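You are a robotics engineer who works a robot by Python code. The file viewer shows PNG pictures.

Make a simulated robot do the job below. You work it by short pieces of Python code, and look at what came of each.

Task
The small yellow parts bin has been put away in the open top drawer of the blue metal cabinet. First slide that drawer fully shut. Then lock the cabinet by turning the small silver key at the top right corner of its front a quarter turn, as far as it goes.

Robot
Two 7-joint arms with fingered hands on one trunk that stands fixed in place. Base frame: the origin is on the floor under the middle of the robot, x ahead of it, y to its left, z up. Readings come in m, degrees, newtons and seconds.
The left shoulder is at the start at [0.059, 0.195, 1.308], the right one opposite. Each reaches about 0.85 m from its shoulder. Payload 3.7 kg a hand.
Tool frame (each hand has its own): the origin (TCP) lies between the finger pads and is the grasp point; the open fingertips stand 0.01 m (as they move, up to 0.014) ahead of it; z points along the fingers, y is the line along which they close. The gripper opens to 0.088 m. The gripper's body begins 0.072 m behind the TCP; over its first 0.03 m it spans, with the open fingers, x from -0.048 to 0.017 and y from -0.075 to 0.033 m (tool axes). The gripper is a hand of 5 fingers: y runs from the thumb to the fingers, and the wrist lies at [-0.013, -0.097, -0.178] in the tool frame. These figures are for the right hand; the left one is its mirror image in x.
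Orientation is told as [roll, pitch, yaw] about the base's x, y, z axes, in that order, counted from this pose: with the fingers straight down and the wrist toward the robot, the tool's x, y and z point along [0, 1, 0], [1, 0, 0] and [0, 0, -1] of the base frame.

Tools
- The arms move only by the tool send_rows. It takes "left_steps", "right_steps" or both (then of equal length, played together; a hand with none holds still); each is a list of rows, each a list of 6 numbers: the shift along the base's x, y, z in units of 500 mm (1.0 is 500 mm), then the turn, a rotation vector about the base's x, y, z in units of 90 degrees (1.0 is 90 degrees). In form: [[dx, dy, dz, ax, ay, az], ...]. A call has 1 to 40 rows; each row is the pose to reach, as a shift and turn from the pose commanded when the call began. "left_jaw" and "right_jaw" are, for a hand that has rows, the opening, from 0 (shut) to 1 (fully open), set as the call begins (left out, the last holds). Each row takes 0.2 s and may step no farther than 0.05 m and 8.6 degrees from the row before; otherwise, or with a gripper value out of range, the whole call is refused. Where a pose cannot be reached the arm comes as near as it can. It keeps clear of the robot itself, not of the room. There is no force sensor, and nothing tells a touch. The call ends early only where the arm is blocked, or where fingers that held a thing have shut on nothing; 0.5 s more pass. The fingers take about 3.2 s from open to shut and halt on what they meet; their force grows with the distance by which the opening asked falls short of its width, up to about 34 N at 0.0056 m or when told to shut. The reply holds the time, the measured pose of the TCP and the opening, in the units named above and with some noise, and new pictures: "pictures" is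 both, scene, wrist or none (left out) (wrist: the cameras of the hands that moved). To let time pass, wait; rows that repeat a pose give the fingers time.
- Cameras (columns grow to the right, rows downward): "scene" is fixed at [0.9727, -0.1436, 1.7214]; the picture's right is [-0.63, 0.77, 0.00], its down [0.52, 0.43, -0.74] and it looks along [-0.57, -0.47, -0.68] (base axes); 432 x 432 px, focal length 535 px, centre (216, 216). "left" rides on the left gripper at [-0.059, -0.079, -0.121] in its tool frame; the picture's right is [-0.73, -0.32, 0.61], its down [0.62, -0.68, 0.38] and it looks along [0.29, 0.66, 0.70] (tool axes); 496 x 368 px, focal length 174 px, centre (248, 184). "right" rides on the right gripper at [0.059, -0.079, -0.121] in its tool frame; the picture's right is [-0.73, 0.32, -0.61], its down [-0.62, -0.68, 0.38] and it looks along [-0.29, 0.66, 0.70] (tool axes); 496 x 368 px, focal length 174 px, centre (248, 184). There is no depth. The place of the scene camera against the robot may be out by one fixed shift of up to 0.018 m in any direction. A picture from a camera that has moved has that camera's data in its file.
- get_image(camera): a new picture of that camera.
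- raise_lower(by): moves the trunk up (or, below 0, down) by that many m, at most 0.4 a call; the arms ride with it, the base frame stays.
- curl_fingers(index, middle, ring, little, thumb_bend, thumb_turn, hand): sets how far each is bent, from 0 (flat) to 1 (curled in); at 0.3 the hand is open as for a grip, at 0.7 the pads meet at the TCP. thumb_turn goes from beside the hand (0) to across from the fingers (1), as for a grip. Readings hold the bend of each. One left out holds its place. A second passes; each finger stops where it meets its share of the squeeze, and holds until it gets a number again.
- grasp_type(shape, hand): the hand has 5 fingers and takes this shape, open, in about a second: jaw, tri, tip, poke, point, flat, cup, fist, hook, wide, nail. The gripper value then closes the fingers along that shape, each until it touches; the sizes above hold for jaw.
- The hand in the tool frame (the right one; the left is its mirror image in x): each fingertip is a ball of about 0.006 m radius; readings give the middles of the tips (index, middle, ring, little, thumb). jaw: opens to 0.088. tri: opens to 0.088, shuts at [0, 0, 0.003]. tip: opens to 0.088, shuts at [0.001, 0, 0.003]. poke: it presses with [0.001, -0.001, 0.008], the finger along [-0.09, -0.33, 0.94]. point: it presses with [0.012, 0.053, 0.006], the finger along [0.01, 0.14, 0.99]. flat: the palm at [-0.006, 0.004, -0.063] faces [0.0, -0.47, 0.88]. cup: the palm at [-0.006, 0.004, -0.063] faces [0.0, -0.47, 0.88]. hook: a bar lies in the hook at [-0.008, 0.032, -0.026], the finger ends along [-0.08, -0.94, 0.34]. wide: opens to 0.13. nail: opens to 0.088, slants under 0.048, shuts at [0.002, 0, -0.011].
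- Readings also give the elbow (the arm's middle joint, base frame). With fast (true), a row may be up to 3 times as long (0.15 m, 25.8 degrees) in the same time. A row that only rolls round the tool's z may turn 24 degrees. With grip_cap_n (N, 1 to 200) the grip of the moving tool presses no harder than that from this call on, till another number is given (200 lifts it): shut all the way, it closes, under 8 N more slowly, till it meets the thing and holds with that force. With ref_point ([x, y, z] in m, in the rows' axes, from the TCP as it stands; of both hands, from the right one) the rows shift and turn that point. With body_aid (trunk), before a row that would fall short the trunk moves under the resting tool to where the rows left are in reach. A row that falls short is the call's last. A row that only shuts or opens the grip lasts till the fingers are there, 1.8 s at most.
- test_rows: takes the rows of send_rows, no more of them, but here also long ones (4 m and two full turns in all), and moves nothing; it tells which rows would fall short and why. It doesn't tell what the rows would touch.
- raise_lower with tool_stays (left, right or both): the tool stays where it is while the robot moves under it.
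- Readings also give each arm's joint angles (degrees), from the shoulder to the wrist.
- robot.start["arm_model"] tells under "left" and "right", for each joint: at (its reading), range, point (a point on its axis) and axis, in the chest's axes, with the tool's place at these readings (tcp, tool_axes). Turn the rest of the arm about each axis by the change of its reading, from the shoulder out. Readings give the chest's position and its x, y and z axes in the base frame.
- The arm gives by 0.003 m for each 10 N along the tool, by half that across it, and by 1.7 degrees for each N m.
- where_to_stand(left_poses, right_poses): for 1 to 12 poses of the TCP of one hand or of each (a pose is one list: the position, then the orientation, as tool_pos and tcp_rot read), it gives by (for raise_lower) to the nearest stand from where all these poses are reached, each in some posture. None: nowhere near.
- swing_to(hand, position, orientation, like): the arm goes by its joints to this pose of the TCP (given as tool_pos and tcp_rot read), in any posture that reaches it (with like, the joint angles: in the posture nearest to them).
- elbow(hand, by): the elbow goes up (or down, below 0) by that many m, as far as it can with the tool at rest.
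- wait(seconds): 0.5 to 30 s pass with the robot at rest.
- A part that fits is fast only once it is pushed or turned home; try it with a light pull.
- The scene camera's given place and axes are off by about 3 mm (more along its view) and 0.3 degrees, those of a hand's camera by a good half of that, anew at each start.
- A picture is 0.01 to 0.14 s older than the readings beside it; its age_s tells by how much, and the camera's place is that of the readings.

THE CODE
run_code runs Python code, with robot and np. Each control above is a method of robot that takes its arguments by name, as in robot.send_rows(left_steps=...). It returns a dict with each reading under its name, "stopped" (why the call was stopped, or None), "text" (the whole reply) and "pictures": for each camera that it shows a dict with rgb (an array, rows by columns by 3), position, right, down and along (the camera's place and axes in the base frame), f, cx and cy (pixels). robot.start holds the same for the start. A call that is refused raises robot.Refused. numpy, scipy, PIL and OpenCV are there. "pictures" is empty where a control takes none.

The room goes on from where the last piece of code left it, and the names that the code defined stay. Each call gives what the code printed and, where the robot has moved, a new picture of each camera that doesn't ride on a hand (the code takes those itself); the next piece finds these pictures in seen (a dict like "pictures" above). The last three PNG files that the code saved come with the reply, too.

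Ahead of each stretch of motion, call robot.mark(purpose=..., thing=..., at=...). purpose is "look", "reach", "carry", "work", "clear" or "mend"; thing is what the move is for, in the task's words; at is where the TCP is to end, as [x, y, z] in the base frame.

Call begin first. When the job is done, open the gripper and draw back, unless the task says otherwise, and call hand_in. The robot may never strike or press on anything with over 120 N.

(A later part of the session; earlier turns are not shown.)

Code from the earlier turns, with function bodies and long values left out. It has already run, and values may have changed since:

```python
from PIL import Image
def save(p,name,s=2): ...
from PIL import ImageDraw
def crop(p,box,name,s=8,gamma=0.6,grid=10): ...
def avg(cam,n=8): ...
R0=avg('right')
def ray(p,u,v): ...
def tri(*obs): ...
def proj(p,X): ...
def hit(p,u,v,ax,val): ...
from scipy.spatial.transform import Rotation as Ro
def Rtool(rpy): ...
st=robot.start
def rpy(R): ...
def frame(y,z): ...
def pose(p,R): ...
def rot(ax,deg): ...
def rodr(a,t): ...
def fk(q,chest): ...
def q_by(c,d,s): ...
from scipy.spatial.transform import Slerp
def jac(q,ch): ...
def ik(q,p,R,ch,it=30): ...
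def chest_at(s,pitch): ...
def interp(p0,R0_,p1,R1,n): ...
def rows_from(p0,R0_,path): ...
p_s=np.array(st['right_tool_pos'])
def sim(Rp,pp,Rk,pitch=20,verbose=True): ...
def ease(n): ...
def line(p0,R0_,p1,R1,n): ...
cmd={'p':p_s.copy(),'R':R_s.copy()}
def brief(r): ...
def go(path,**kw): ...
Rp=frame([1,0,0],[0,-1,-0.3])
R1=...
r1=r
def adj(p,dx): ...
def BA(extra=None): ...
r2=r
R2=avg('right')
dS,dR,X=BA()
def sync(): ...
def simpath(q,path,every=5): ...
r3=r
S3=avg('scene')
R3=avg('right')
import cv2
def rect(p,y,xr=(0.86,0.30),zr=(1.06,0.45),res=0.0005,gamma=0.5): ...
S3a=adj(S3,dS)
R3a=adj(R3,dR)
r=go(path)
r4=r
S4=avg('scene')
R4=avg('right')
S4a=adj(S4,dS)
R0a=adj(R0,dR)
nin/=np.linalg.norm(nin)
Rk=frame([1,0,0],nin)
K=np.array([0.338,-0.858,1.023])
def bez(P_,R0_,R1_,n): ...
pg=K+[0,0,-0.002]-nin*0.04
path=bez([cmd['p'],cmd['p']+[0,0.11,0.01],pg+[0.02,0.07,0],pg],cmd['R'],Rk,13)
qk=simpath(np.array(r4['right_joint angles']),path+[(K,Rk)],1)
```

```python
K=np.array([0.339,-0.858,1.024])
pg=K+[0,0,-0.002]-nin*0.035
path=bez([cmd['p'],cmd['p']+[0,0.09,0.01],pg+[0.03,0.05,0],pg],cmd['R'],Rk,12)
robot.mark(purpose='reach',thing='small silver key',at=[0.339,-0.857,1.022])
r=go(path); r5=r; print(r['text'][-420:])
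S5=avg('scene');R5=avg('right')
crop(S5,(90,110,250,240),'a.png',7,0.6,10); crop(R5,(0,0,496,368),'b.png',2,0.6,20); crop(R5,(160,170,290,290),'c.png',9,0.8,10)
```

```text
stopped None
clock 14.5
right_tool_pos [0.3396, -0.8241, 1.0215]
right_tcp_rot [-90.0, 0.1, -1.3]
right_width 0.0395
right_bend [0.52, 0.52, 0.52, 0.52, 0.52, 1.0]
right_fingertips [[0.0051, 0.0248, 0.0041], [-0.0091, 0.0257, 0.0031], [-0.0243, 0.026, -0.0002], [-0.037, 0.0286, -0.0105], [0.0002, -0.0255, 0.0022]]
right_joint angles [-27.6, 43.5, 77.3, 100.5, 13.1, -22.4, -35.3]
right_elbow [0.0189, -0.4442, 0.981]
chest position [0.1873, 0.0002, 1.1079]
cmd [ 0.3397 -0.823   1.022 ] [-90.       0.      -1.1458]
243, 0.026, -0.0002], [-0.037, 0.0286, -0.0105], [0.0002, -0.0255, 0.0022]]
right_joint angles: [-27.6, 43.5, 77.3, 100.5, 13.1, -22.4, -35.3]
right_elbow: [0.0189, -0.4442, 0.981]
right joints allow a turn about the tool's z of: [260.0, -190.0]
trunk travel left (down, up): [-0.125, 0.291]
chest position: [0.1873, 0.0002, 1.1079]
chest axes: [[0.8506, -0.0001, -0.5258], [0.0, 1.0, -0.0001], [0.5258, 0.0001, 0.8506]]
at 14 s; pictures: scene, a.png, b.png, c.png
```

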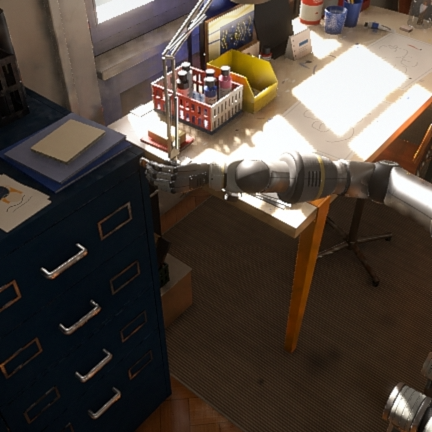

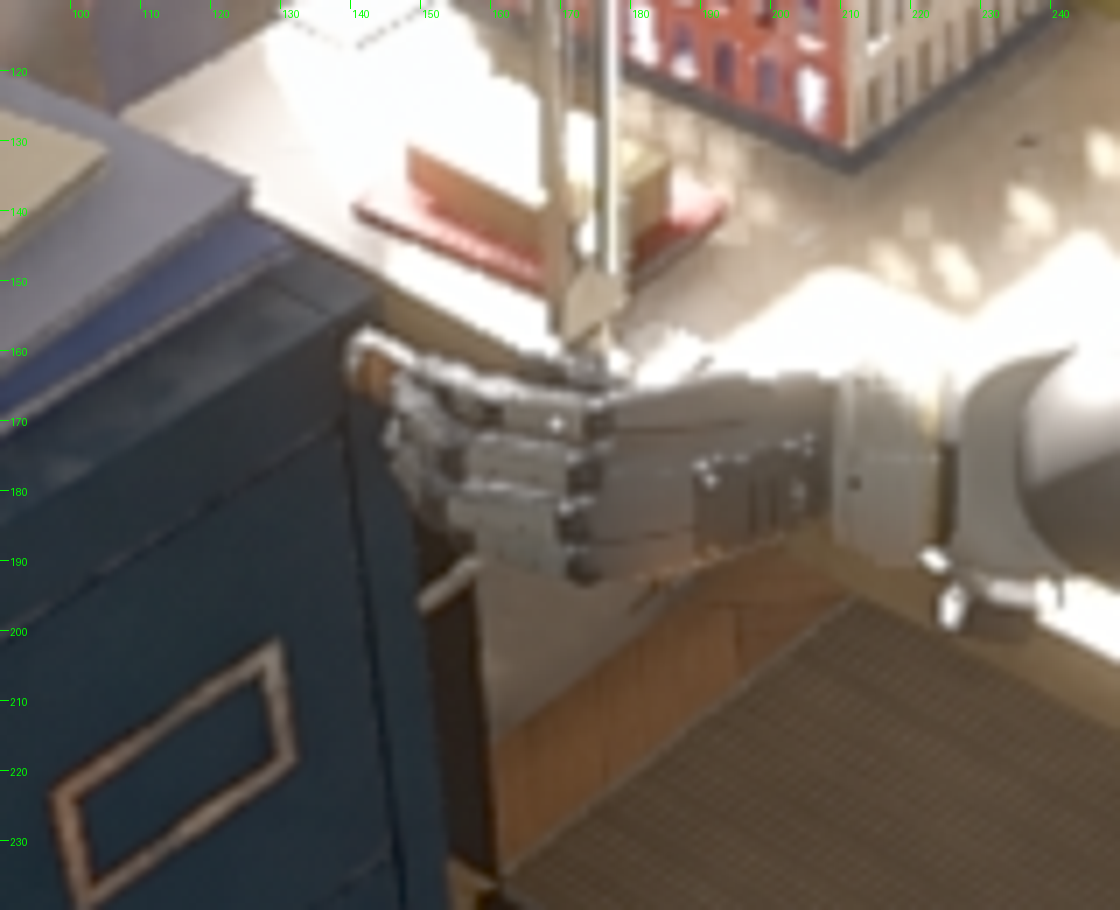

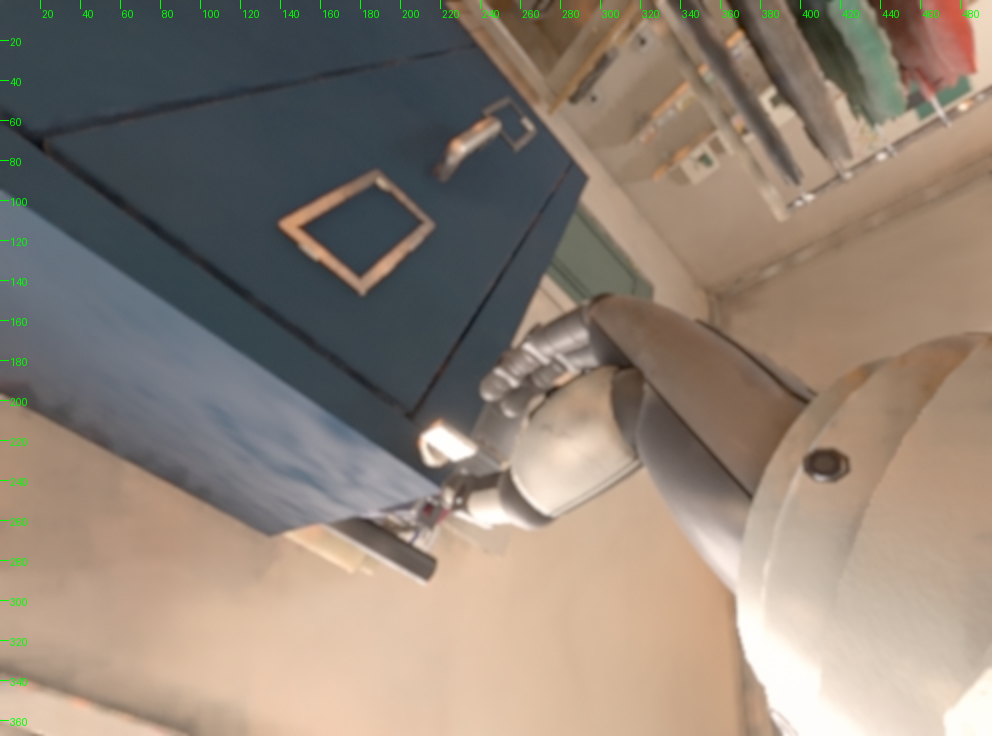

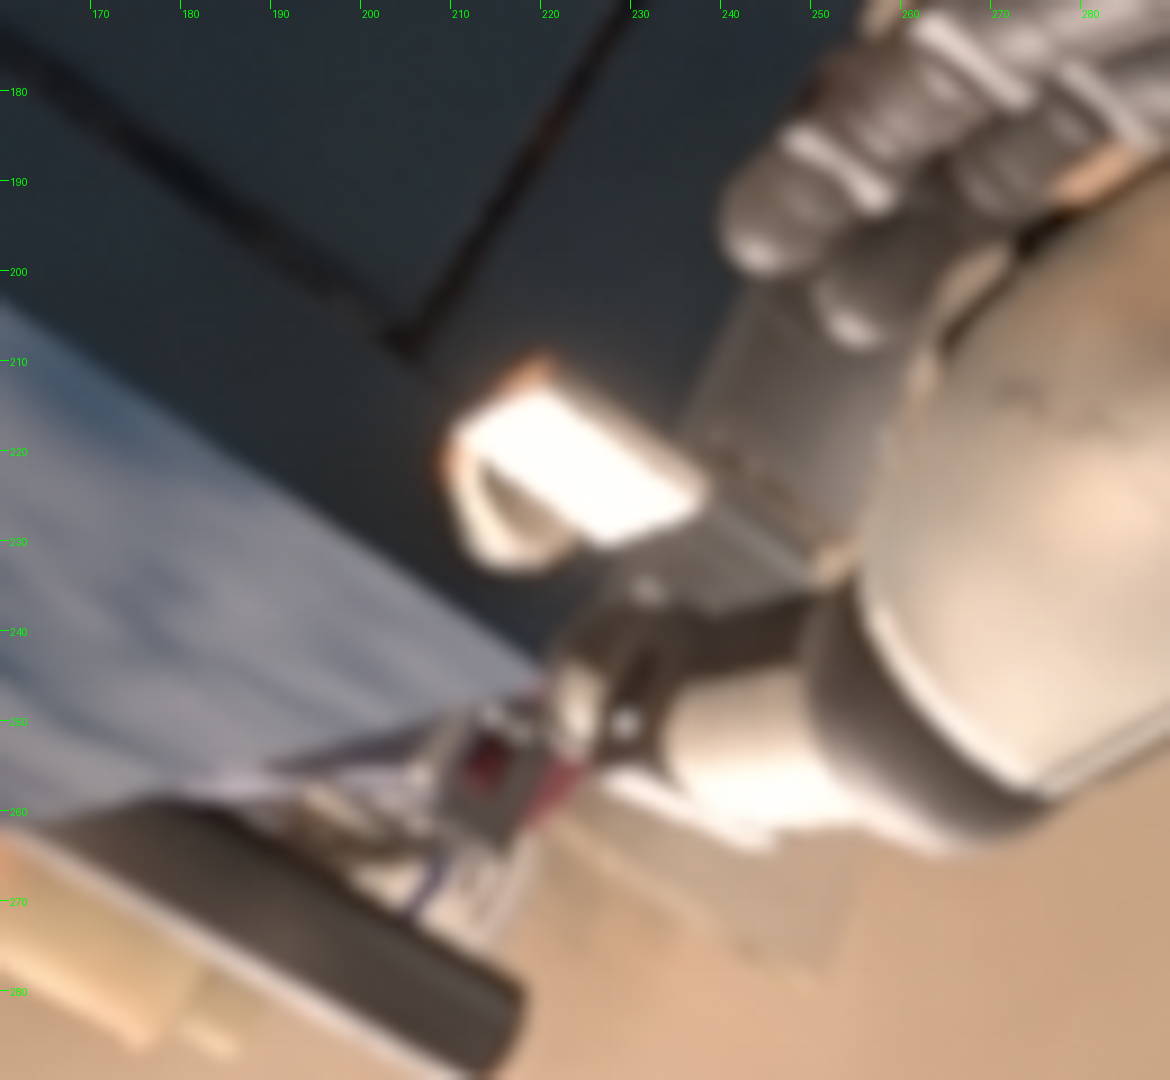

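```python
R5a=adj(R5,dR);S5a=adj(S5,dS)
for cam in (R5a,R5):
    print('gap corner',tri((S4a,139,170.8),(cam,205,208.3)))
    print('lab TR',tri((S5a,130,201),(cam,180.5,147.5)),'lab BR',tri((S5a,132.3,219),(cam,138,112)))
    print('key tip bottom',tri((S4a,149.8,170.3),(cam,220,211.5)),'top',tri((S4a,149.4,161.8),(cam,238.5,223.8)))
    print('lock',tri((S4a,142.3,161.5),(cam,219,221.5)))
    for uv in [(219.8,213),(238,225.3),(227.5,230.5),(210.5,218.5)]: print(hit(cam,*uv,0,0.3385))
    Rr=Rtool(r5['right_tcp_rot'])
    print([proj(cam,np.array(r5['right_tool_pos'])+Rr@t) for t in r5['right_fingertips']])
```

```text
gap corner (array([ 0.3487, -0.8756,  1.0031]), [array([-0.0008, -0.0002,  0.0009]), array([ 0.0008,  0.0002, -0.0009])])
lab TR (array([ 0.3888, -0.873 ,  0.9421]), [array([-0.    , -0.    ,  0.0001]), array([ 0.    ,  0.    , -0.0001])]) lab BR (array([ 0.3899, -0.8731,  0.8882]), [array([-0.0001, -0.0002,  0.0003]), array([ 0.0001,  0.0002, -0.0003])])
key tip bottom (array([ 0.3412, -0.8488,  1.0121]), [array([-0.0003, -0.0001,  0.0003]), array([ 0.0003,  0.0001, -0.0003])]) top (array([ 0.3414, -0.8473,  1.0352]), [array([ 0.0001,  0.    , -0.0001]), array([-0.0001, -0.    ,  0.0001])])
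lock (array([ 0.3416, -0.8704,  1.0243]), [array([ 0.0007,  0.0001, -0.0007]), array([-0.0007, -0.0001,  0.0007])])
[ 0.3385 -0.847   1.0123]
[ 0.3385 -0.8449  1.0342]
[ 0.3385 -0.8678  1.0361]
[ 0.3385 -0.8683  1.0131]
[array([243.5888, 189.8856]), array([254.8457, 197.5788]), array([267.6591, 205.2821]), array([284.0504, 207.7063]), array([227.8359, 237.535 ])]
gap corner (array([ 0.349 , -0.8755,  1.0027]), [array([-0.0004, -0.0001,  0.0004]), array([ 0.0004,  0.0001, -0.0004])])
lab TR (array([ 0.3891, -0.8726,  0.9417]), [array([ 0.0003,  0.0003, -0.0005]), array([-0.0003, -0.0003,  0.0005])]) lab BR (array([ 0.3902, -0.8726,  0.8878]), [array([ 0.0001,  0.0002, -0.0002]), array([-0.0001, -0.0002,  0.0002])])
key tip bottom (array([ 0.3416, -0.8488,  1.0116]), [array([ 0.0001,  0.    , -0.0001]), array([-0.0001, -0.    ,  0.0001])]) top (array([ 0.3418, -0.8472,  1.0349]), [array([ 0.0005,  0.    , -0.0005]), array([-0.0005, -0.    ,  0.0005])])
lock (array([ 0.342 , -0.8704,  1.0239]), [array([ 0.0011,  0.0002, -0.0011]), array([-0.0011, -0.0002,  0.0011])])
[ 0.3385 -0.8454  1.011 ]
[ 0.3385 -0.8433  1.0327]
[ 0.3385 -0.8661  1.0347]
[ 0.3385 -0.8666  1.0118]
[array([243.7249, 191.069 ]), array([254.9593, 198.7046]), array([267.7492, 206.3597]), array([284.1038, 208.767 ]), array([228.125 , 238.8586])]
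at 14 s; pictures: none, as the robot has not moved
```

```python
def read(n=8):
    rs=[robot.get_image(camera='right') for i in range(n)]
    return rs
rs=read()
print(rs[0].keys())
for x in rs: print(x.get('right_tool_pos'),x.get('right_tcp_rot'),x['pictures']['right']['position'],x['pictures']['right']['along'])
print(R5['position'])
def camA(p): return np.array([p['right'],p['down'],p['along']]).T
Rs0=Rtool(st['right_tcp_rot'])
print('mount',Rs0.T@(R0['position']-p_s),Rs0.T@camA(R0))
for rr,pp in [(r1,R1),(r2,R2),(r3,R3),(r4,R4),(r5,R5)]:
    Rr=Rtool(rr['right_tcp_rot']); print(Rr.T@(pp['position']-rr['right_tool_pos']),Rr.T@pp['along'])
```

```text
dict_keys(['stopped', 'text', 'taken', 'pictures'])
None None [ 0.2612 -0.7021  0.9659] [ 0.6402 -0.7122  0.288 ]
None None [ 0.2612 -0.7021  0.9659] [ 0.6402 -0.7122  0.288 ]
None None [ 0.2612 -0.7021  0.9659] [ 0.6402 -0.7122  0.288 ]
None None [ 0.2612 -0.7021  0.9659] [ 0.6402 -0.7122  0.288 ]
None None [ 0.2612 -0.7021  0.9659] [ 0.6402 -0.7122  0.288 ]
None None [ 0.2612 -0.7021  0.9659] [ 0.6402 -0.7122  0.288 ]
None None [ 0.2612 -0.7021  0.9659] [ 0.6402 -0.7122  0.288 ]
None None [ 0.2612 -0.7021  0.9659] [ 0.6402 -0.7122  0.288 ]
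[ 0.2612 -0.7021  0.9659]
mount [ 0.0584 -0.0797 -0.1227] [[-0.7269 -0.6229 -0.2892]
 [ 0.3223 -0.6811  0.6573]
 [-0.6065  0.3846  0.696 ]]
[ 0.0561 -0.0793 -0.1214] [-0.2894  0.6561  0.6971]
[ 0.058  -0.0808 -0.1203] [-0.288   0.6569  0.6968]
[ 0.058  -0.0776 -0.1209] [-0.2914  0.6559  0.6964]
[ 0.0581 -0.0809 -0.1209] [-0.2891  0.6589  0.6945]
[ 0.0557 -0.0811 -0.1202] [-0.2891  0.6557  0.6975]
at 14 s; pictures: none, as the robot has not moved
```

```python
K=np.array([0.3407,-0.8565,1.023])
g=np.array([0.3407,-0.8565,1.0213])
r=go(line(cmd['p'],cmd['R'],g,Rk,4),right_jaw=0.18); r6=r
S6=avg('scene');R6=avg('right')
crop(S6,(115,135,195,205),'a.png',12,0.6,10); crop(R6,(170,170,300,290),'c.png',9,0.8,10)
print(R6['position'])
```

```text
stopped None
clock 15.8
right_tool_pos [0.3403, -0.8561, 1.0221]
right_tcp_rot [-90.0, 0.1, -1.4]
right_width 0.0149
right_bend [0.68, 0.65, 0.63, 0.63, 0.65, 1.0]
right_fingertips [[0.005, 0.0091, 0.0013], [-0.0082, 0.012, 0.0033], [-0.0229, 0.0144, 0.0003], [-0.0359, 0.0158, -0.0102], [0.001, -0.007, 0.0001]]
right_joint angles [-28.4, 47.6, 76.9, 92.0, 14.4, -17.6, -35.3]
right_elbow [0.0319, -0.4648, 0.9911]
chest position [0.1874, -0.0, 1.1078]
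cmd [ 0.3407 -0.8565  1.0213] [-90.       0.      -1.1458]
[ 0.2628 -0.7335  0.9633]
at 16 s; pictures: scene, a.png, c.png
```

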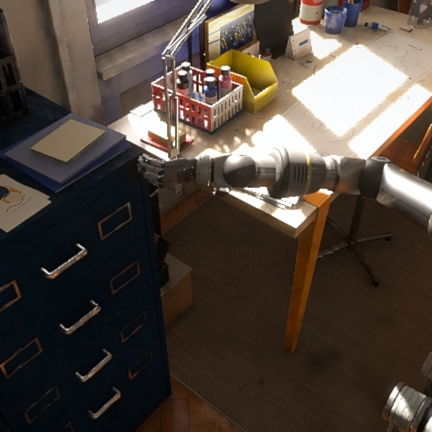

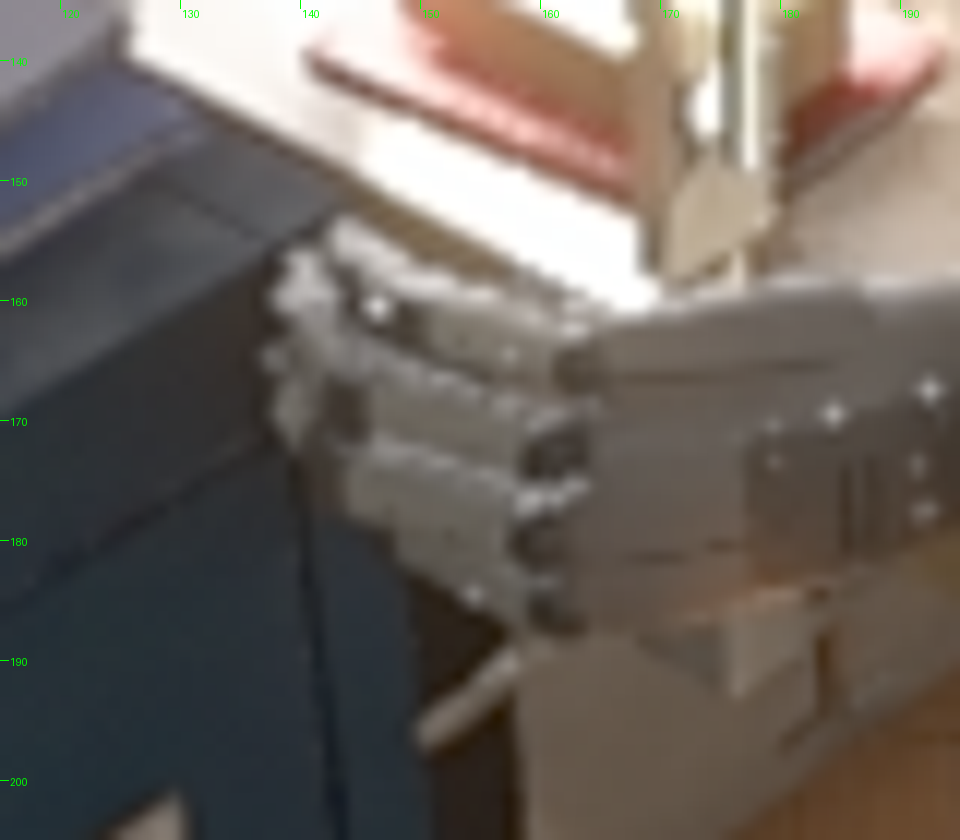

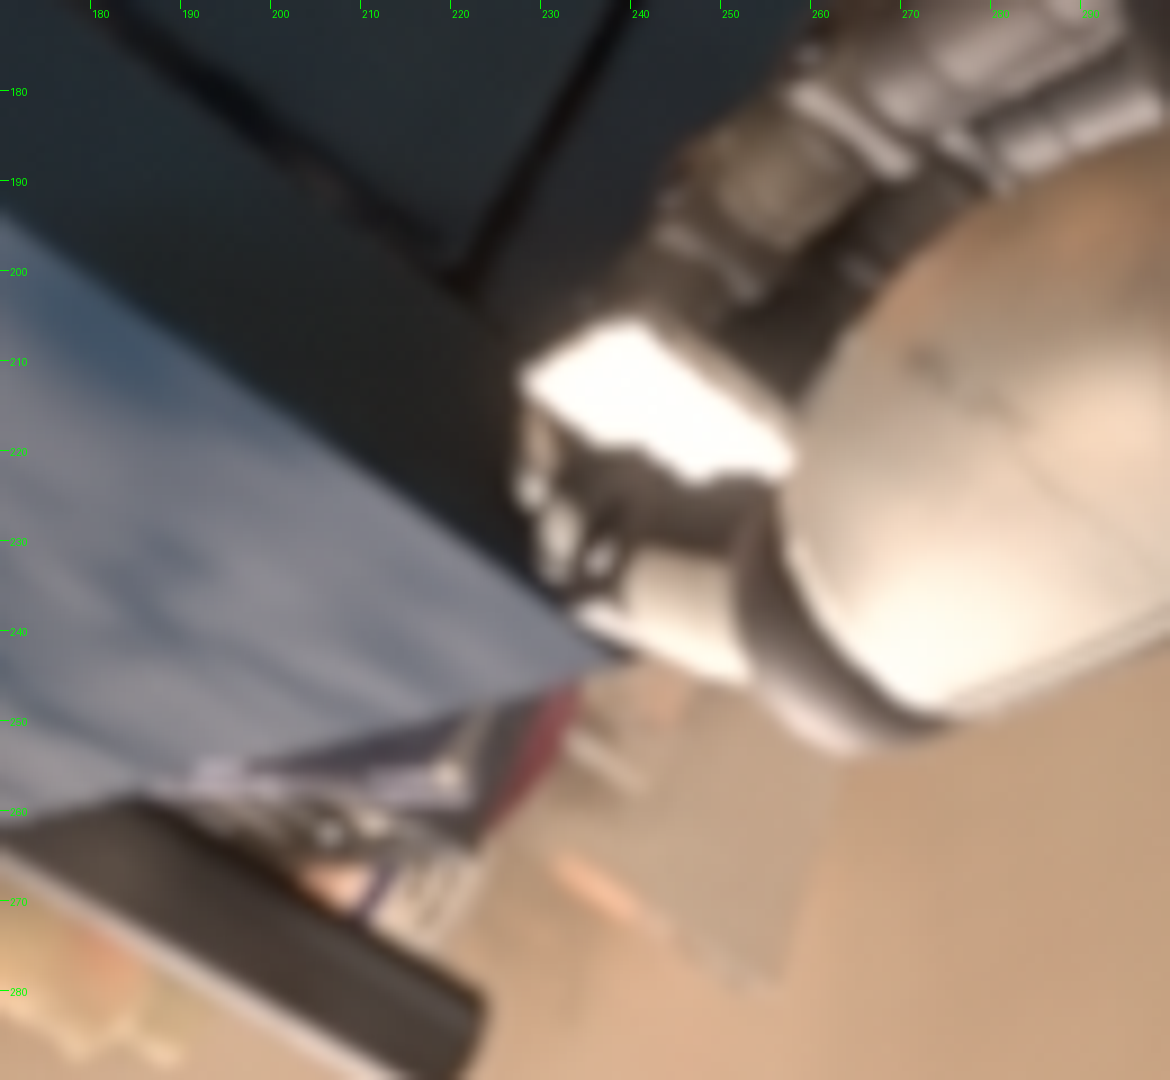

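```python
A=Rs0.T@camA(R0)
CT={'position':np.array([0.059,-0.079,-0.121]),'right':A[:,0],'down':A[:,1],'along':A[:,2],'f':173.5,'cx':248,'cy':184}
for y in (-0.002,-0.0005,0.001):
    print(y,[hit(CT,*uv,1,y) for uv in [(239.7,205.7),(258.8,221),(228.3,212)]])
print([proj(CT,t) for t in r6['right_fingertips']])
R6a=adj(R6,dR)
print(tri((S4a,149.8,170.3),(R6a,240,204.5)),tri((S4a,149.4,161.8),(R6a,259.3,219.5)),tri((S4a,139,170.8),(R6a,221.5,201)))
```

```text
-0.002 [array([ 0.013 , -0.002 , -0.0141]), array([-0.0086, -0.002 , -0.0139]), array([ 0.0127, -0.002 ,  0.0037])]
-0.0005 [array([ 0.0121, -0.0005, -0.012 ]), array([-0.0099, -0.0005, -0.0118]), array([ 0.0118, -0.0005,  0.0061])]
0.001 [array([ 0.0112,  0.001 , -0.0099]), array([-0.0113,  0.001 , -0.0097]), array([0.0109, 0.001 , 0.0085])]
[array([240.8629, 206.5998]), array([250.9208, 212.9739]), array([264.4478, 218.8535]), array([281.622 , 222.6323]), array([238.5517, 223.3593])]
(array([ 0.3418, -0.8485,  1.0121]), [array([ 0.,  0., -0.]), array([-0., -0.,  0.])]) (array([ 0.3413, -0.8477,  1.0347]), [array([ 0.0003,  0.    , -0.0003]), array([-0.0003, -0.    ,  0.0003])]) (array([ 0.35  , -0.8745,  1.0036]), [array([-0.0003, -0.0001,  0.0003]), array([ 0.0003,  0.0001, -0.0003])])
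at 16 s; pictures: none, as the robot has not moved
```

```python
g=np.array([0.3413,-0.8562,1.0205])
r=go([(g,Rk)],right_jaw=0.0,grip_cap_n=20); r7=r; print(r['text'][:200])
S7=avg('scene');R7=avg('right')
crop(R7,(170,170,300,290),'c.png',9,0.8,10)
```

```text
stopped None
clock 16.5
right_tool_pos [0.3433, -0.8558, 1.0213]
right_tcp_rot [-90.0, 0.2, -1.4]
right_width 0.007
right_bend [0.63, 0.68, 0.69, 0.69, 0.69, 1.0]
right_fingertips [[0.005, 0.0148, 0.0025], [-0.0086, 0.0069, 0.0045], [-0.0248, 0.0069, 0.0003], [-0.0359, 0.0092, -0.0104], [0.0001, -0.0074, 0.0026]]
right_joint angles [-28.2, 47.6, 76.7, 92.1, 14.3, -17.8, -35.3]
right_elbow [0.0319, -0.4631, 0.9925]
chest position [0.1875, -0.0, 1.1078]
cmd [ 0.3413 -0.8562  1.0205] [-90.       0.      -1.1458]
clock: 16.5
left_tool_pos: [0.5975, -0.0148, 0.9645]
left_tcp_rot: [0.3, 0.1, 0.1]
left_width: 0.0873
left_shape: jaw
left_bend: [0.3, 0.3, 0.3, 0.3, 0.3, 0.97]
left_fingertips: [[-0.0056, 0.0491, 0.0
at 17 s; pictures: scene, c.png
```

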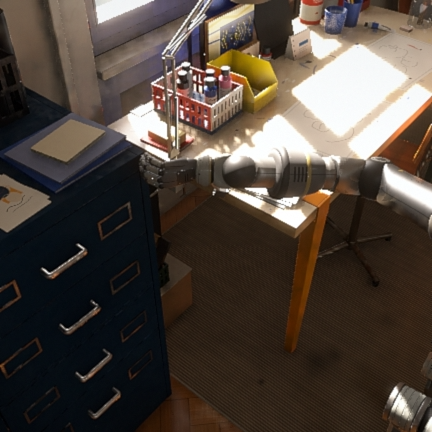

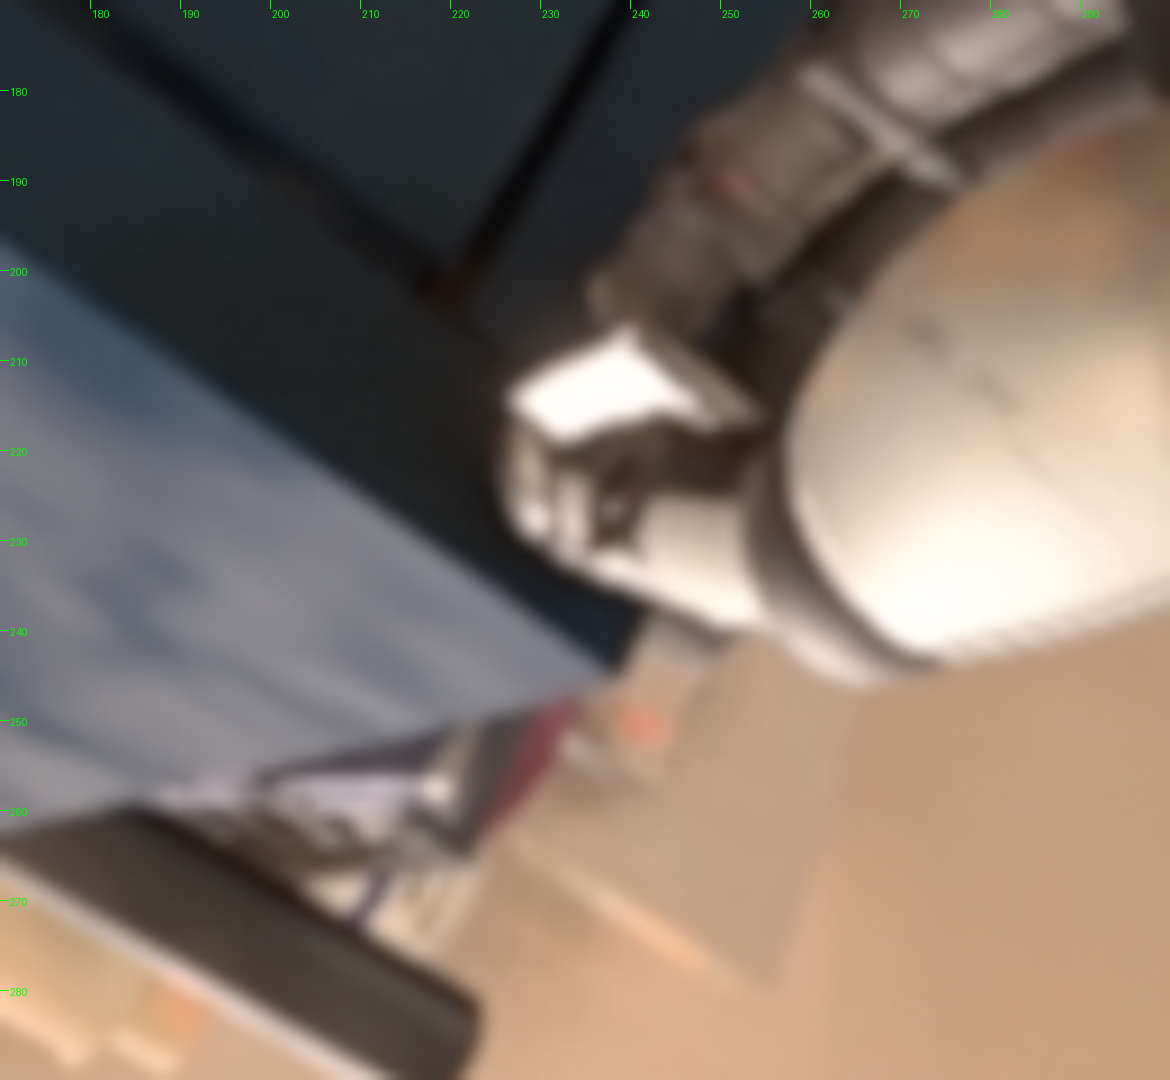

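```python
for i in range(3):
    T=sync(); print(((T-cmd['p'])@cmd['R']).round(4).tolist())
R7b=avg('right'); S7b=avg('scene')
a=crop(R6,(205,175,285,255),'a.png',8,0.6,10);b=crop(R7b,(205,175,285,255),'a.png',8,0.6,10)
im=Image.new('RGB',(1280,640));im.paste(a,(0,0));im.paste(b,(640,0));im.save('a.png')
crop(S7b,(115,135,195,205),'b.png',12,0.6,10)
print(r7['text'])
```

```text
[[0.0045, 0.0138, 0.0035], [-0.0095, 0.0078, 0.0046], [-0.0245, 0.0057, 0.0007], [-0.0365, 0.0075, -0.0094], [-0.0005, -0.0072, 0.0029]]
[[0.0045, 0.0138, 0.0035], [-0.0095, 0.0078, 0.0046], [-0.0245, 0.0057, 0.0007], [-0.0365, 0.0075, -0.0094], [-0.0005, -0.0072, 0.0029]]
[[0.0045, 0.0138, 0.0035], [-0.0095, 0.0078, 0.0046], [-0.0245, 0.0057, 0.0007], [-0.0365, 0.0075, -0.0094], [-0.0005, -0.0072, 0.0029]]
clock: 16.5
left_tool_pos: [0.5975, -0.0148, 0.9645]
left_tcp_rot: [0.3, 0.1, 0.1]
left_width: 0.0873
left_shape: jaw
left_bend: [0.3, 0.3, 0.3, 0.3, 0.3, 0.97]
left_fingertips: [[-0.0056, 0.0491, 0.0021], [0.0086, 0.0504, 0.002], [0.0232, 0.0494, 0.0003], [0.0358, 0.0479, -0.016], [0.0002, -0.0506, 0.0013]]
left_joint angles: [104.2, 19.0, -64.6, 123.1, 45.0, -115.7, 81.3]
left_elbow: [0.5143, 0.2772, 1.0163]
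right_tool_pos: [0.3433, -0.8558, 1.0213]
right_tcp_rot: [-90.0, 0.2, -1.4]
right_width: 0.007
right_shape: jaw
right_bend: [0.63, 0.68, 0.69, 0.69, 0.69, 1.0]
right_fingertips: [[0.005, 0.0148, 0.0025], [-0.0086, 0.0069, 0.0045], [-0.0248, 0.0069, 0.0003], [-0.0359, 0.0092, -0.0104], [0.0001, -0.0074, 0.0026]]
right_joint angles: [-28.2, 47.6, 76.7, 92.1, 14.3, -17.8, -35.3]
right_elbow: [0.0319, -0.4631, 0.9925]
right joints allow a turn about the tool's z of: [260.0, -190.0]
trunk travel left (down, up): [-0.125, 0.291]
chest position: [0.1875, -0.0, 1.1078]
chest axes: [[0.8504, 0.0, -0.5261], [0.0, 1.0, 0.0], [0.5261, 0.0, 0.8504]]
at 17 s; pictures: scene, a.png, b.png
```

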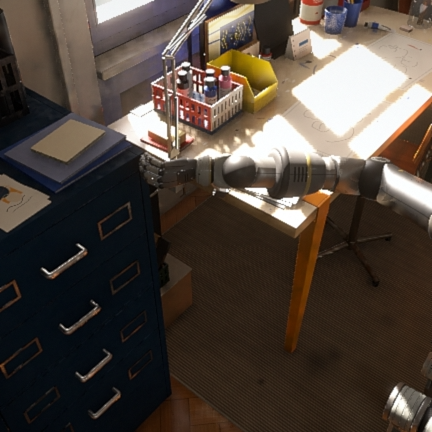

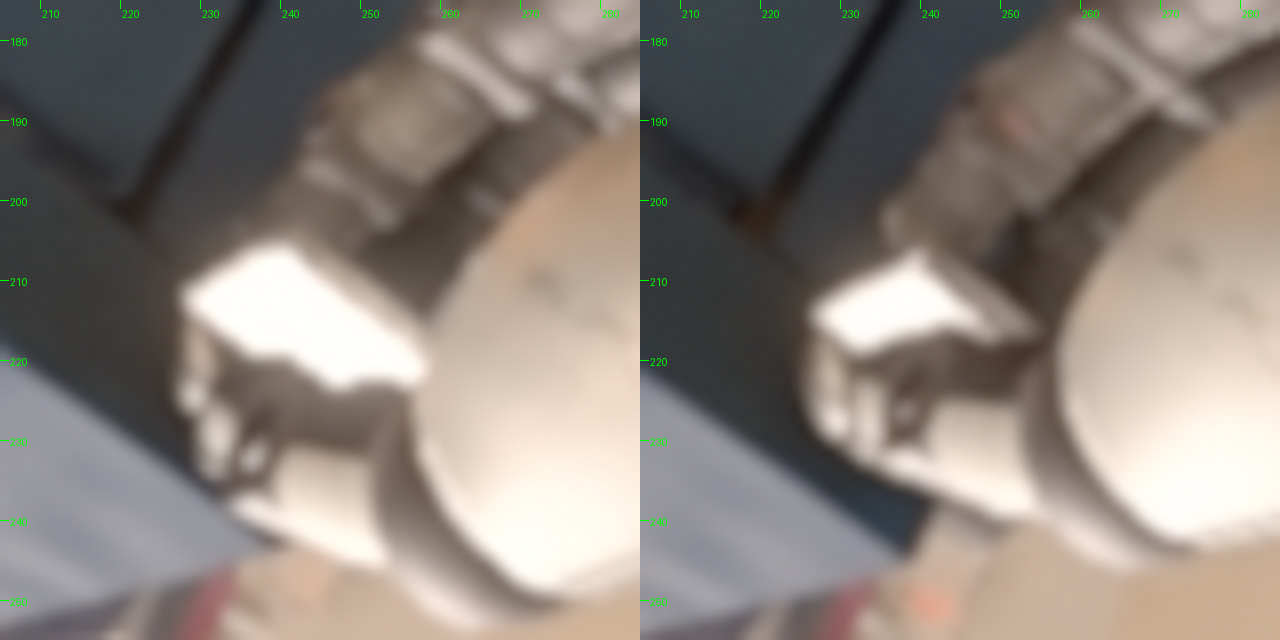

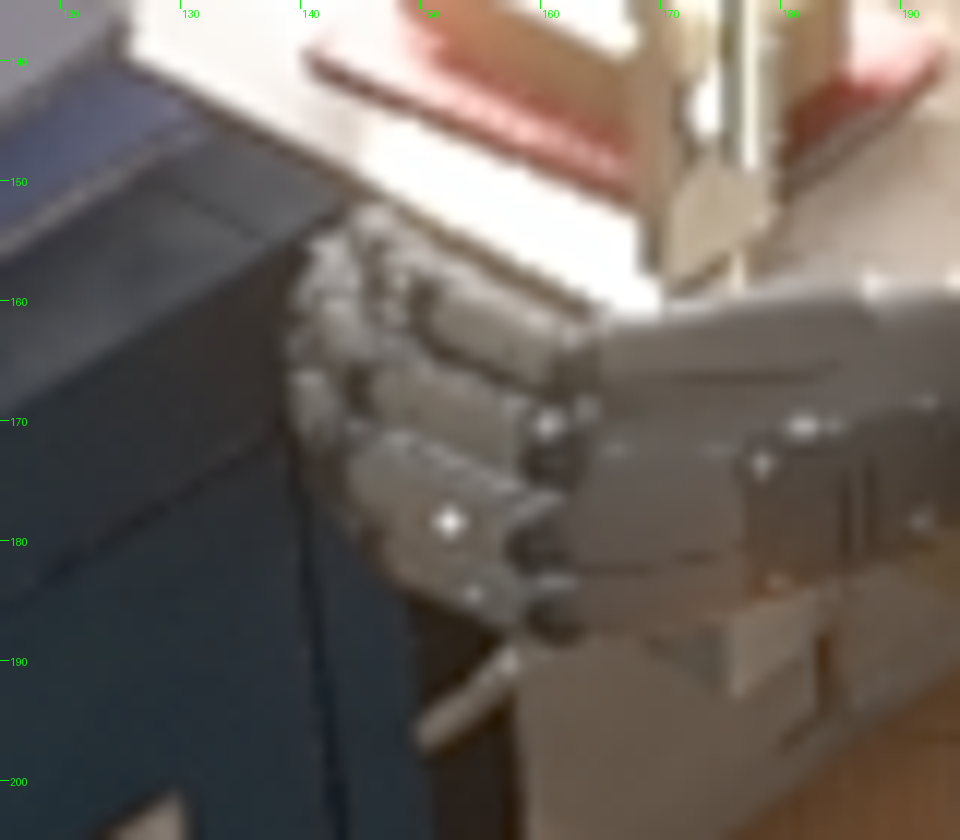

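```python
robot.mark(purpose='work',thing='small silver key: turn it a quarter turn',at=[0.3415,-0.8547,1.0205])
g2=np.array([0.3415,-0.8547,1.0205])
path=[(g2,rot(nin,a)@Rk) for a in (3,9,15,18)]
r=go(path,right_jaw=0.0); r8=r
S8=avg('scene');R8=avg('right')
def pair(p,q,name,box=(200,170,290,260),s=7,g=0.7):
    a=crop(p,box,name,s,g,10);b=crop(q,box,name,s,g,10)
    im=Image.new('RGB',(a.width*2,a.height));im.paste(a,(0,0));im.paste(b,(a.width,0));im.save(name)
pair(R7b,R8,'a.png'); crop(S8,(115,135,195,205),'b.png',12,0.6,10)
```

```text
stopped None
clock 17.9
right_tool_pos [0.3416, -0.8569, 1.0192]
right_tcp_rot [-89.9, -18.0, -1.2]
right_width 0.005
right_bend [0.7, 0.68, 0.7, 0.7, 0.71, 1.0]
right_fingertips [[0.0039, 0.0089, 0.0015], [-0.0106, 0.0076, 0.003], [-0.0235, 0.0048, -0.0001], [-0.0359, 0.0065, -0.0098], [0.0, -0.0025, 0.0005]]
right_joint angles [-8.3, 42.6, 73.6, 90.6, 8.5, -11.2, -32.3]
right_elbow [0.0662, -0.4406, 0.9187]
chest position [0.1872, -0.0001, 1.1073]
cmd [ 0.3415 -0.8547  1.0205] [-90.     -18.      -1.1458]
at 18 s; pictures: scene, a.png, b.png
```

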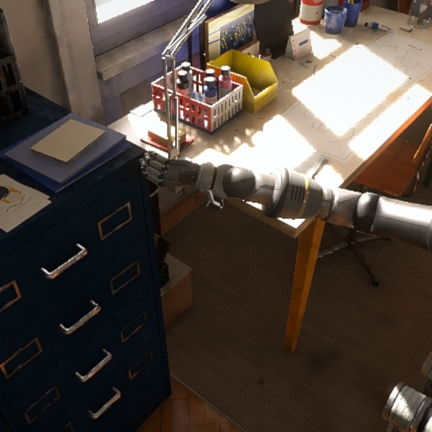

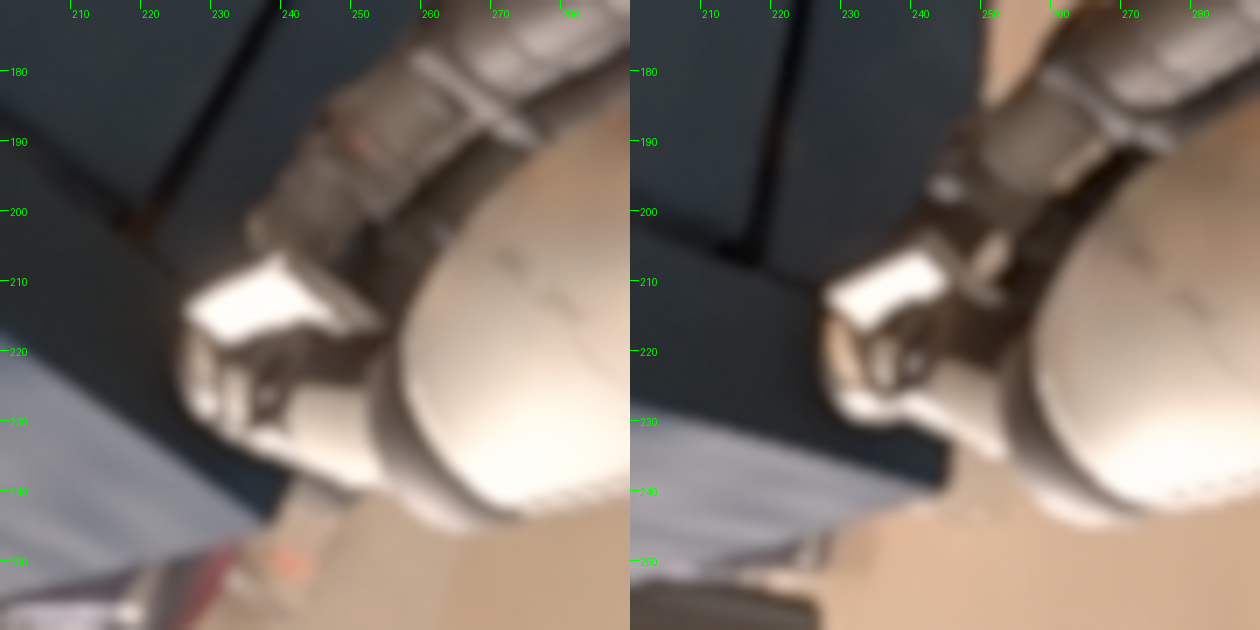

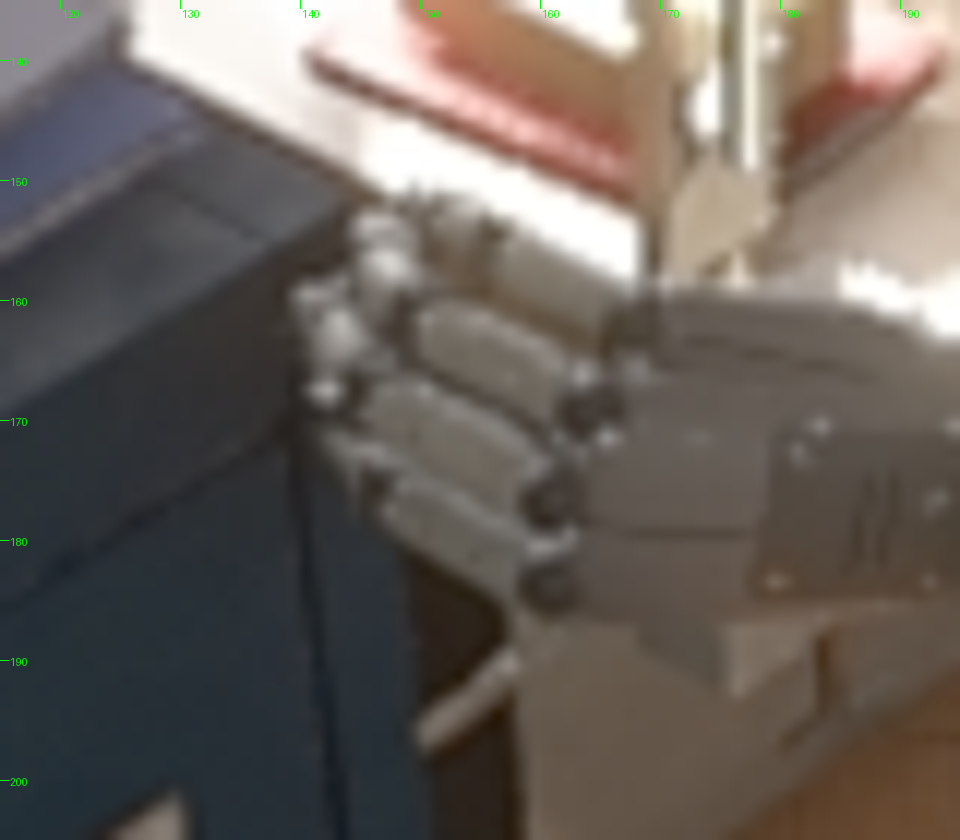

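```python
GC=np.array([0.3495,-0.875,1.0033])
def keybox(a,c=np.array([0.3413,-0.8580,1.0234])):
    Rr=rot(nin,a)@Rk
    return np.array([c+Rr@[sx*0.0112,sy*0.002,sz*0.0102] for sx in (-1,1) for sy in (-1,1) for sz in (-1,1)])
def over(p,a,box,s,off=(0,0),g=0.7,col=(0,255,0)):
    im=crop(p,box,'tmp.jpg',s,g,10); d=ImageDraw.Draw(im); uv=(proj(p,keybox(a))+off-np.array(box[:2]))*s
    for i in range(8):
        for b in (1,2,4):
            if not i&b: d.line([tuple(uv[i]),tuple(uv[i|b])],fill=col)
    return im
def row(ims,name):
    im=Image.new('RGB',(sum(i.width for i in ims),ims[0].height));x=0
    for i in ims: im.paste(i,(x,0));x+=i.width
    im.save(name)
bx=(210,190,270,245)
o6=np.array([221.5,201])-proj(R6,GC);o8=np.array([217,207.5])-proj(R8,GC);print(o6,o8)
row([over(R6,0,bx,9,o6),over(R8,0,bx,9,o8),over(R8,18,bx,9,o8)],'a.png')
```

```text
[ 0.6119 -1.0636] [0.948  0.9066]
at 18 s; pictures: a.png
```

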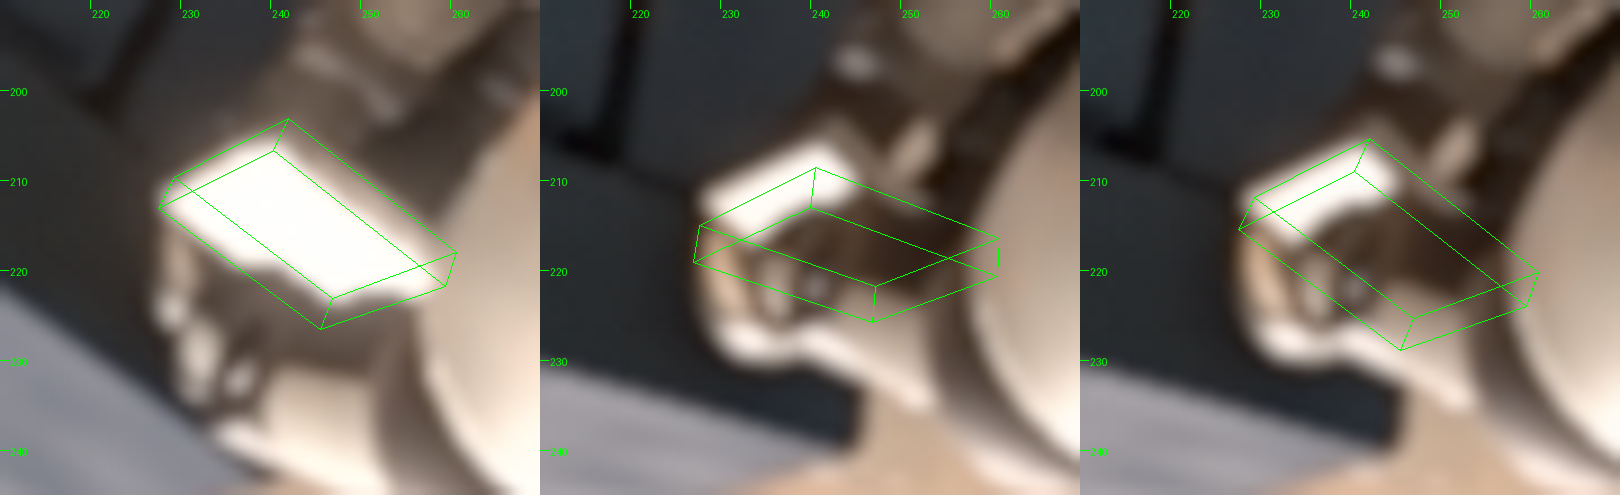

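```python
axp=np.array([0.3415,-0.8557,1.0222]); off=np.array([0.3415,-0.8557,1.0203])-axp
angs=[23,31,40,50,60,70,79,86,91,94,96]
path=[(axp+rot(nin,a-18)@off,rot(nin,a)@Rk) for a in angs]
rows=rows_from(cmd['p'],cmd['R'],path)
angs=[22,29,37,45,53,61,69,77,84,90,94,96]
path=[(axp+rot(nin,a-18)@off,rot(nin,a)@Rk) for a in angs]
print(robot.test_rows(right_steps=rows_from(cmd['p'],cmd['R'],path))['text'])
r=go(path); r9=r
S9=avg('scene');R9=avg('right')
pair(R8,R9,'a.png'); crop(S9,(115,135,195,205),'b.png',12,0.6,10); crop(R9,(0,0,496,368),'c.png',2,0.6,20)
```

```text
every row is in reach
right fingertips at the last pose, as now bent (base frame): [[0.347, -0.857, 1.031], [0.333, -0.859, 1.029], [0.319, -0.856, 1.025], [0.307, -0.845, 1.025], [0.344, -0.857, 1.019]]
stopped None
clock 20.6
right_tool_pos [0.345, -0.8567, 1.02]
right_tcp_rot [88.1, -84.4, -179.1]
right_width 0.0045
right_bend [0.71, 0.68, 0.7, 0.7, 0.72, 1.0]
right_fingertips [[0.0042, 0.0068, 0.0009], [-0.0097, 0.0075, 0.0026], [-0.0235, 0.0048, -0.0001], [-0.0359, 0.0065, -0.0098], [0.0007, -0.0042, 0.0018]]
right_joint angles [52.3, 29.2, 77.8, 79.0, 12.7, 18.3, -26.0]
right_elbow [0.307, -0.3843, 0.8419]
chest position [0.1876, -0.0002, 1.1072]
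cmd [ 0.3434 -0.8557  1.0218] [ 90.     -84.     178.8542]
at 21 s; pictures: scene, a.png, b.png, c.png
```

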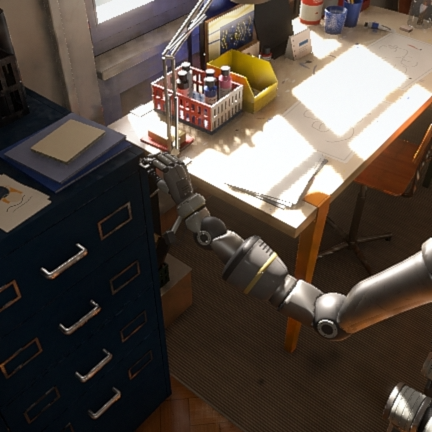

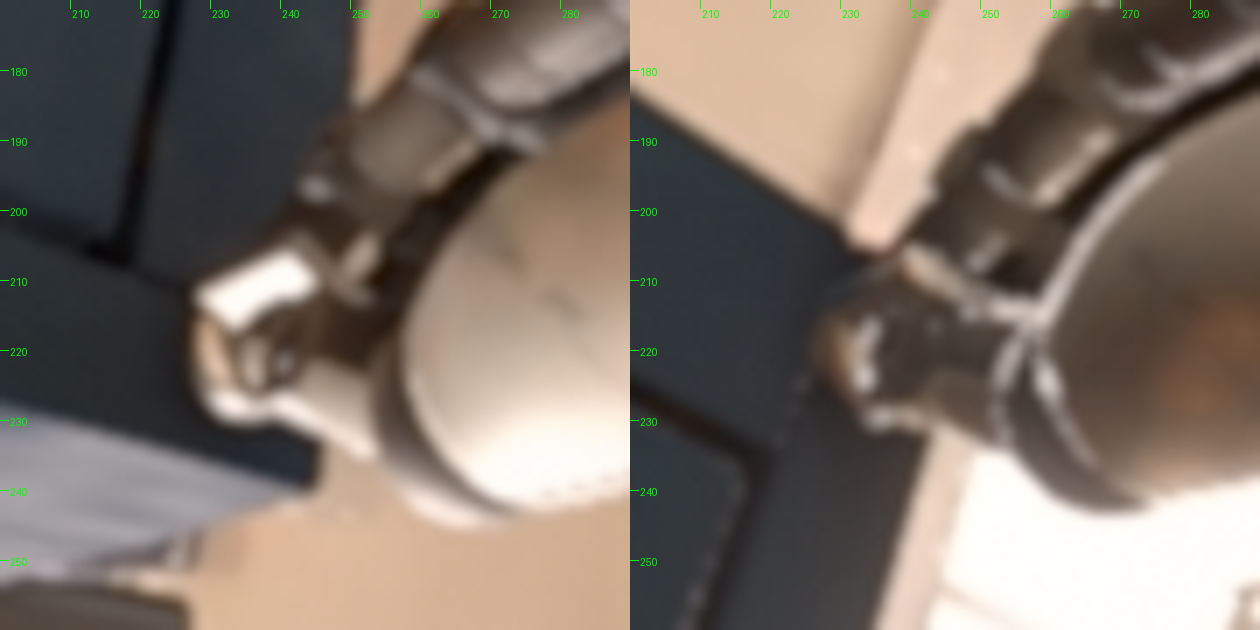

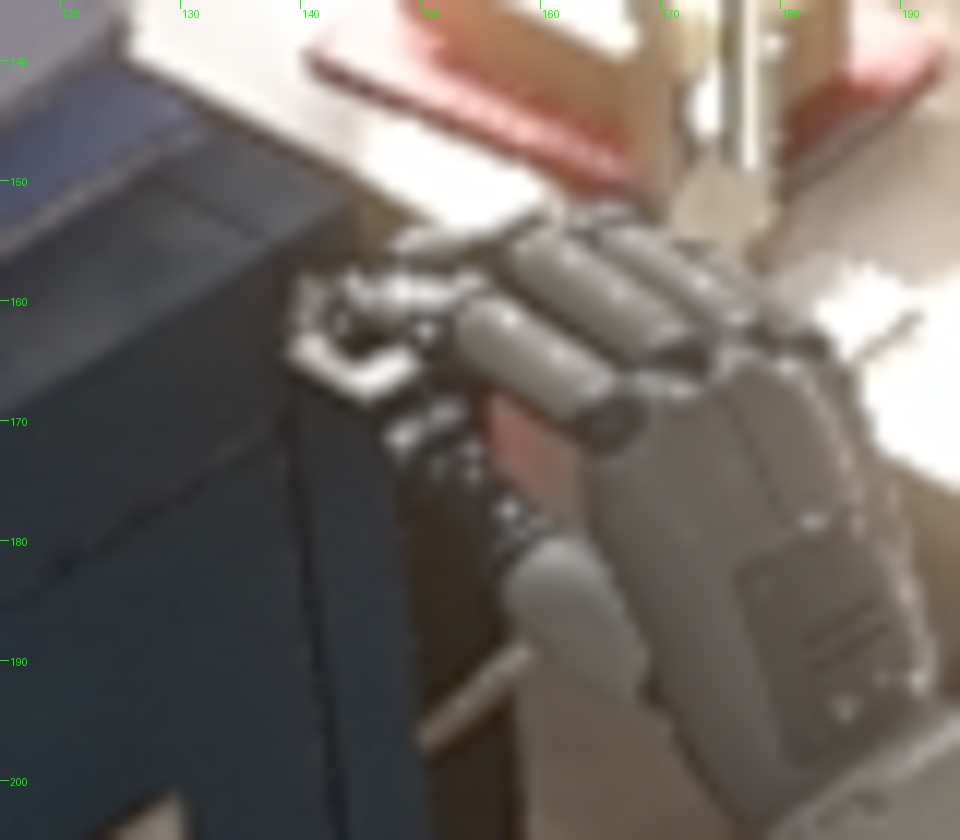

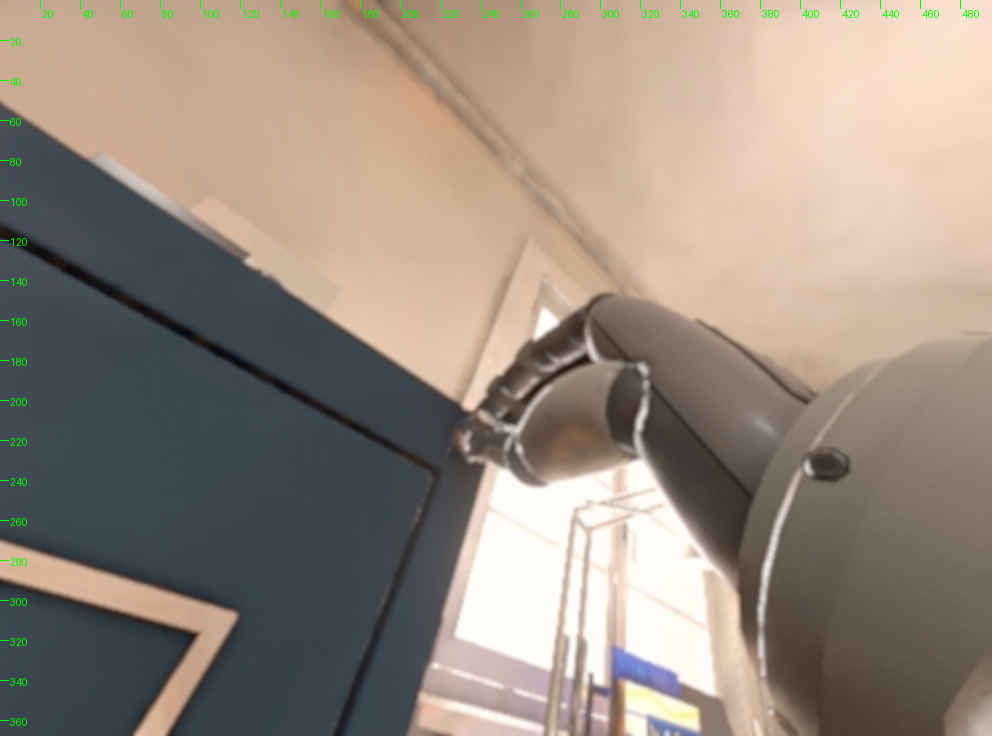

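```python
o9=np.array([218,234.5])-proj(R9,GC);print(o9)
bx=(215,192,270,242)
row([over(R9,a,bx,10,o9,0.6) for a in (75,90,100)],'a.png')
S9a=adj(S9,dS); bs=(133,151,158,176)
row([over(S4a,0,bs,16)]+[over(S9a,a,bs,16) for a in (75,90,100)],'b.png')
crop(R9,bx,'c.png',18,0.6,5)
```

```text
[-0.1218 -3.8109]
at 21 s; pictures: a.png, b.png, c.png
```

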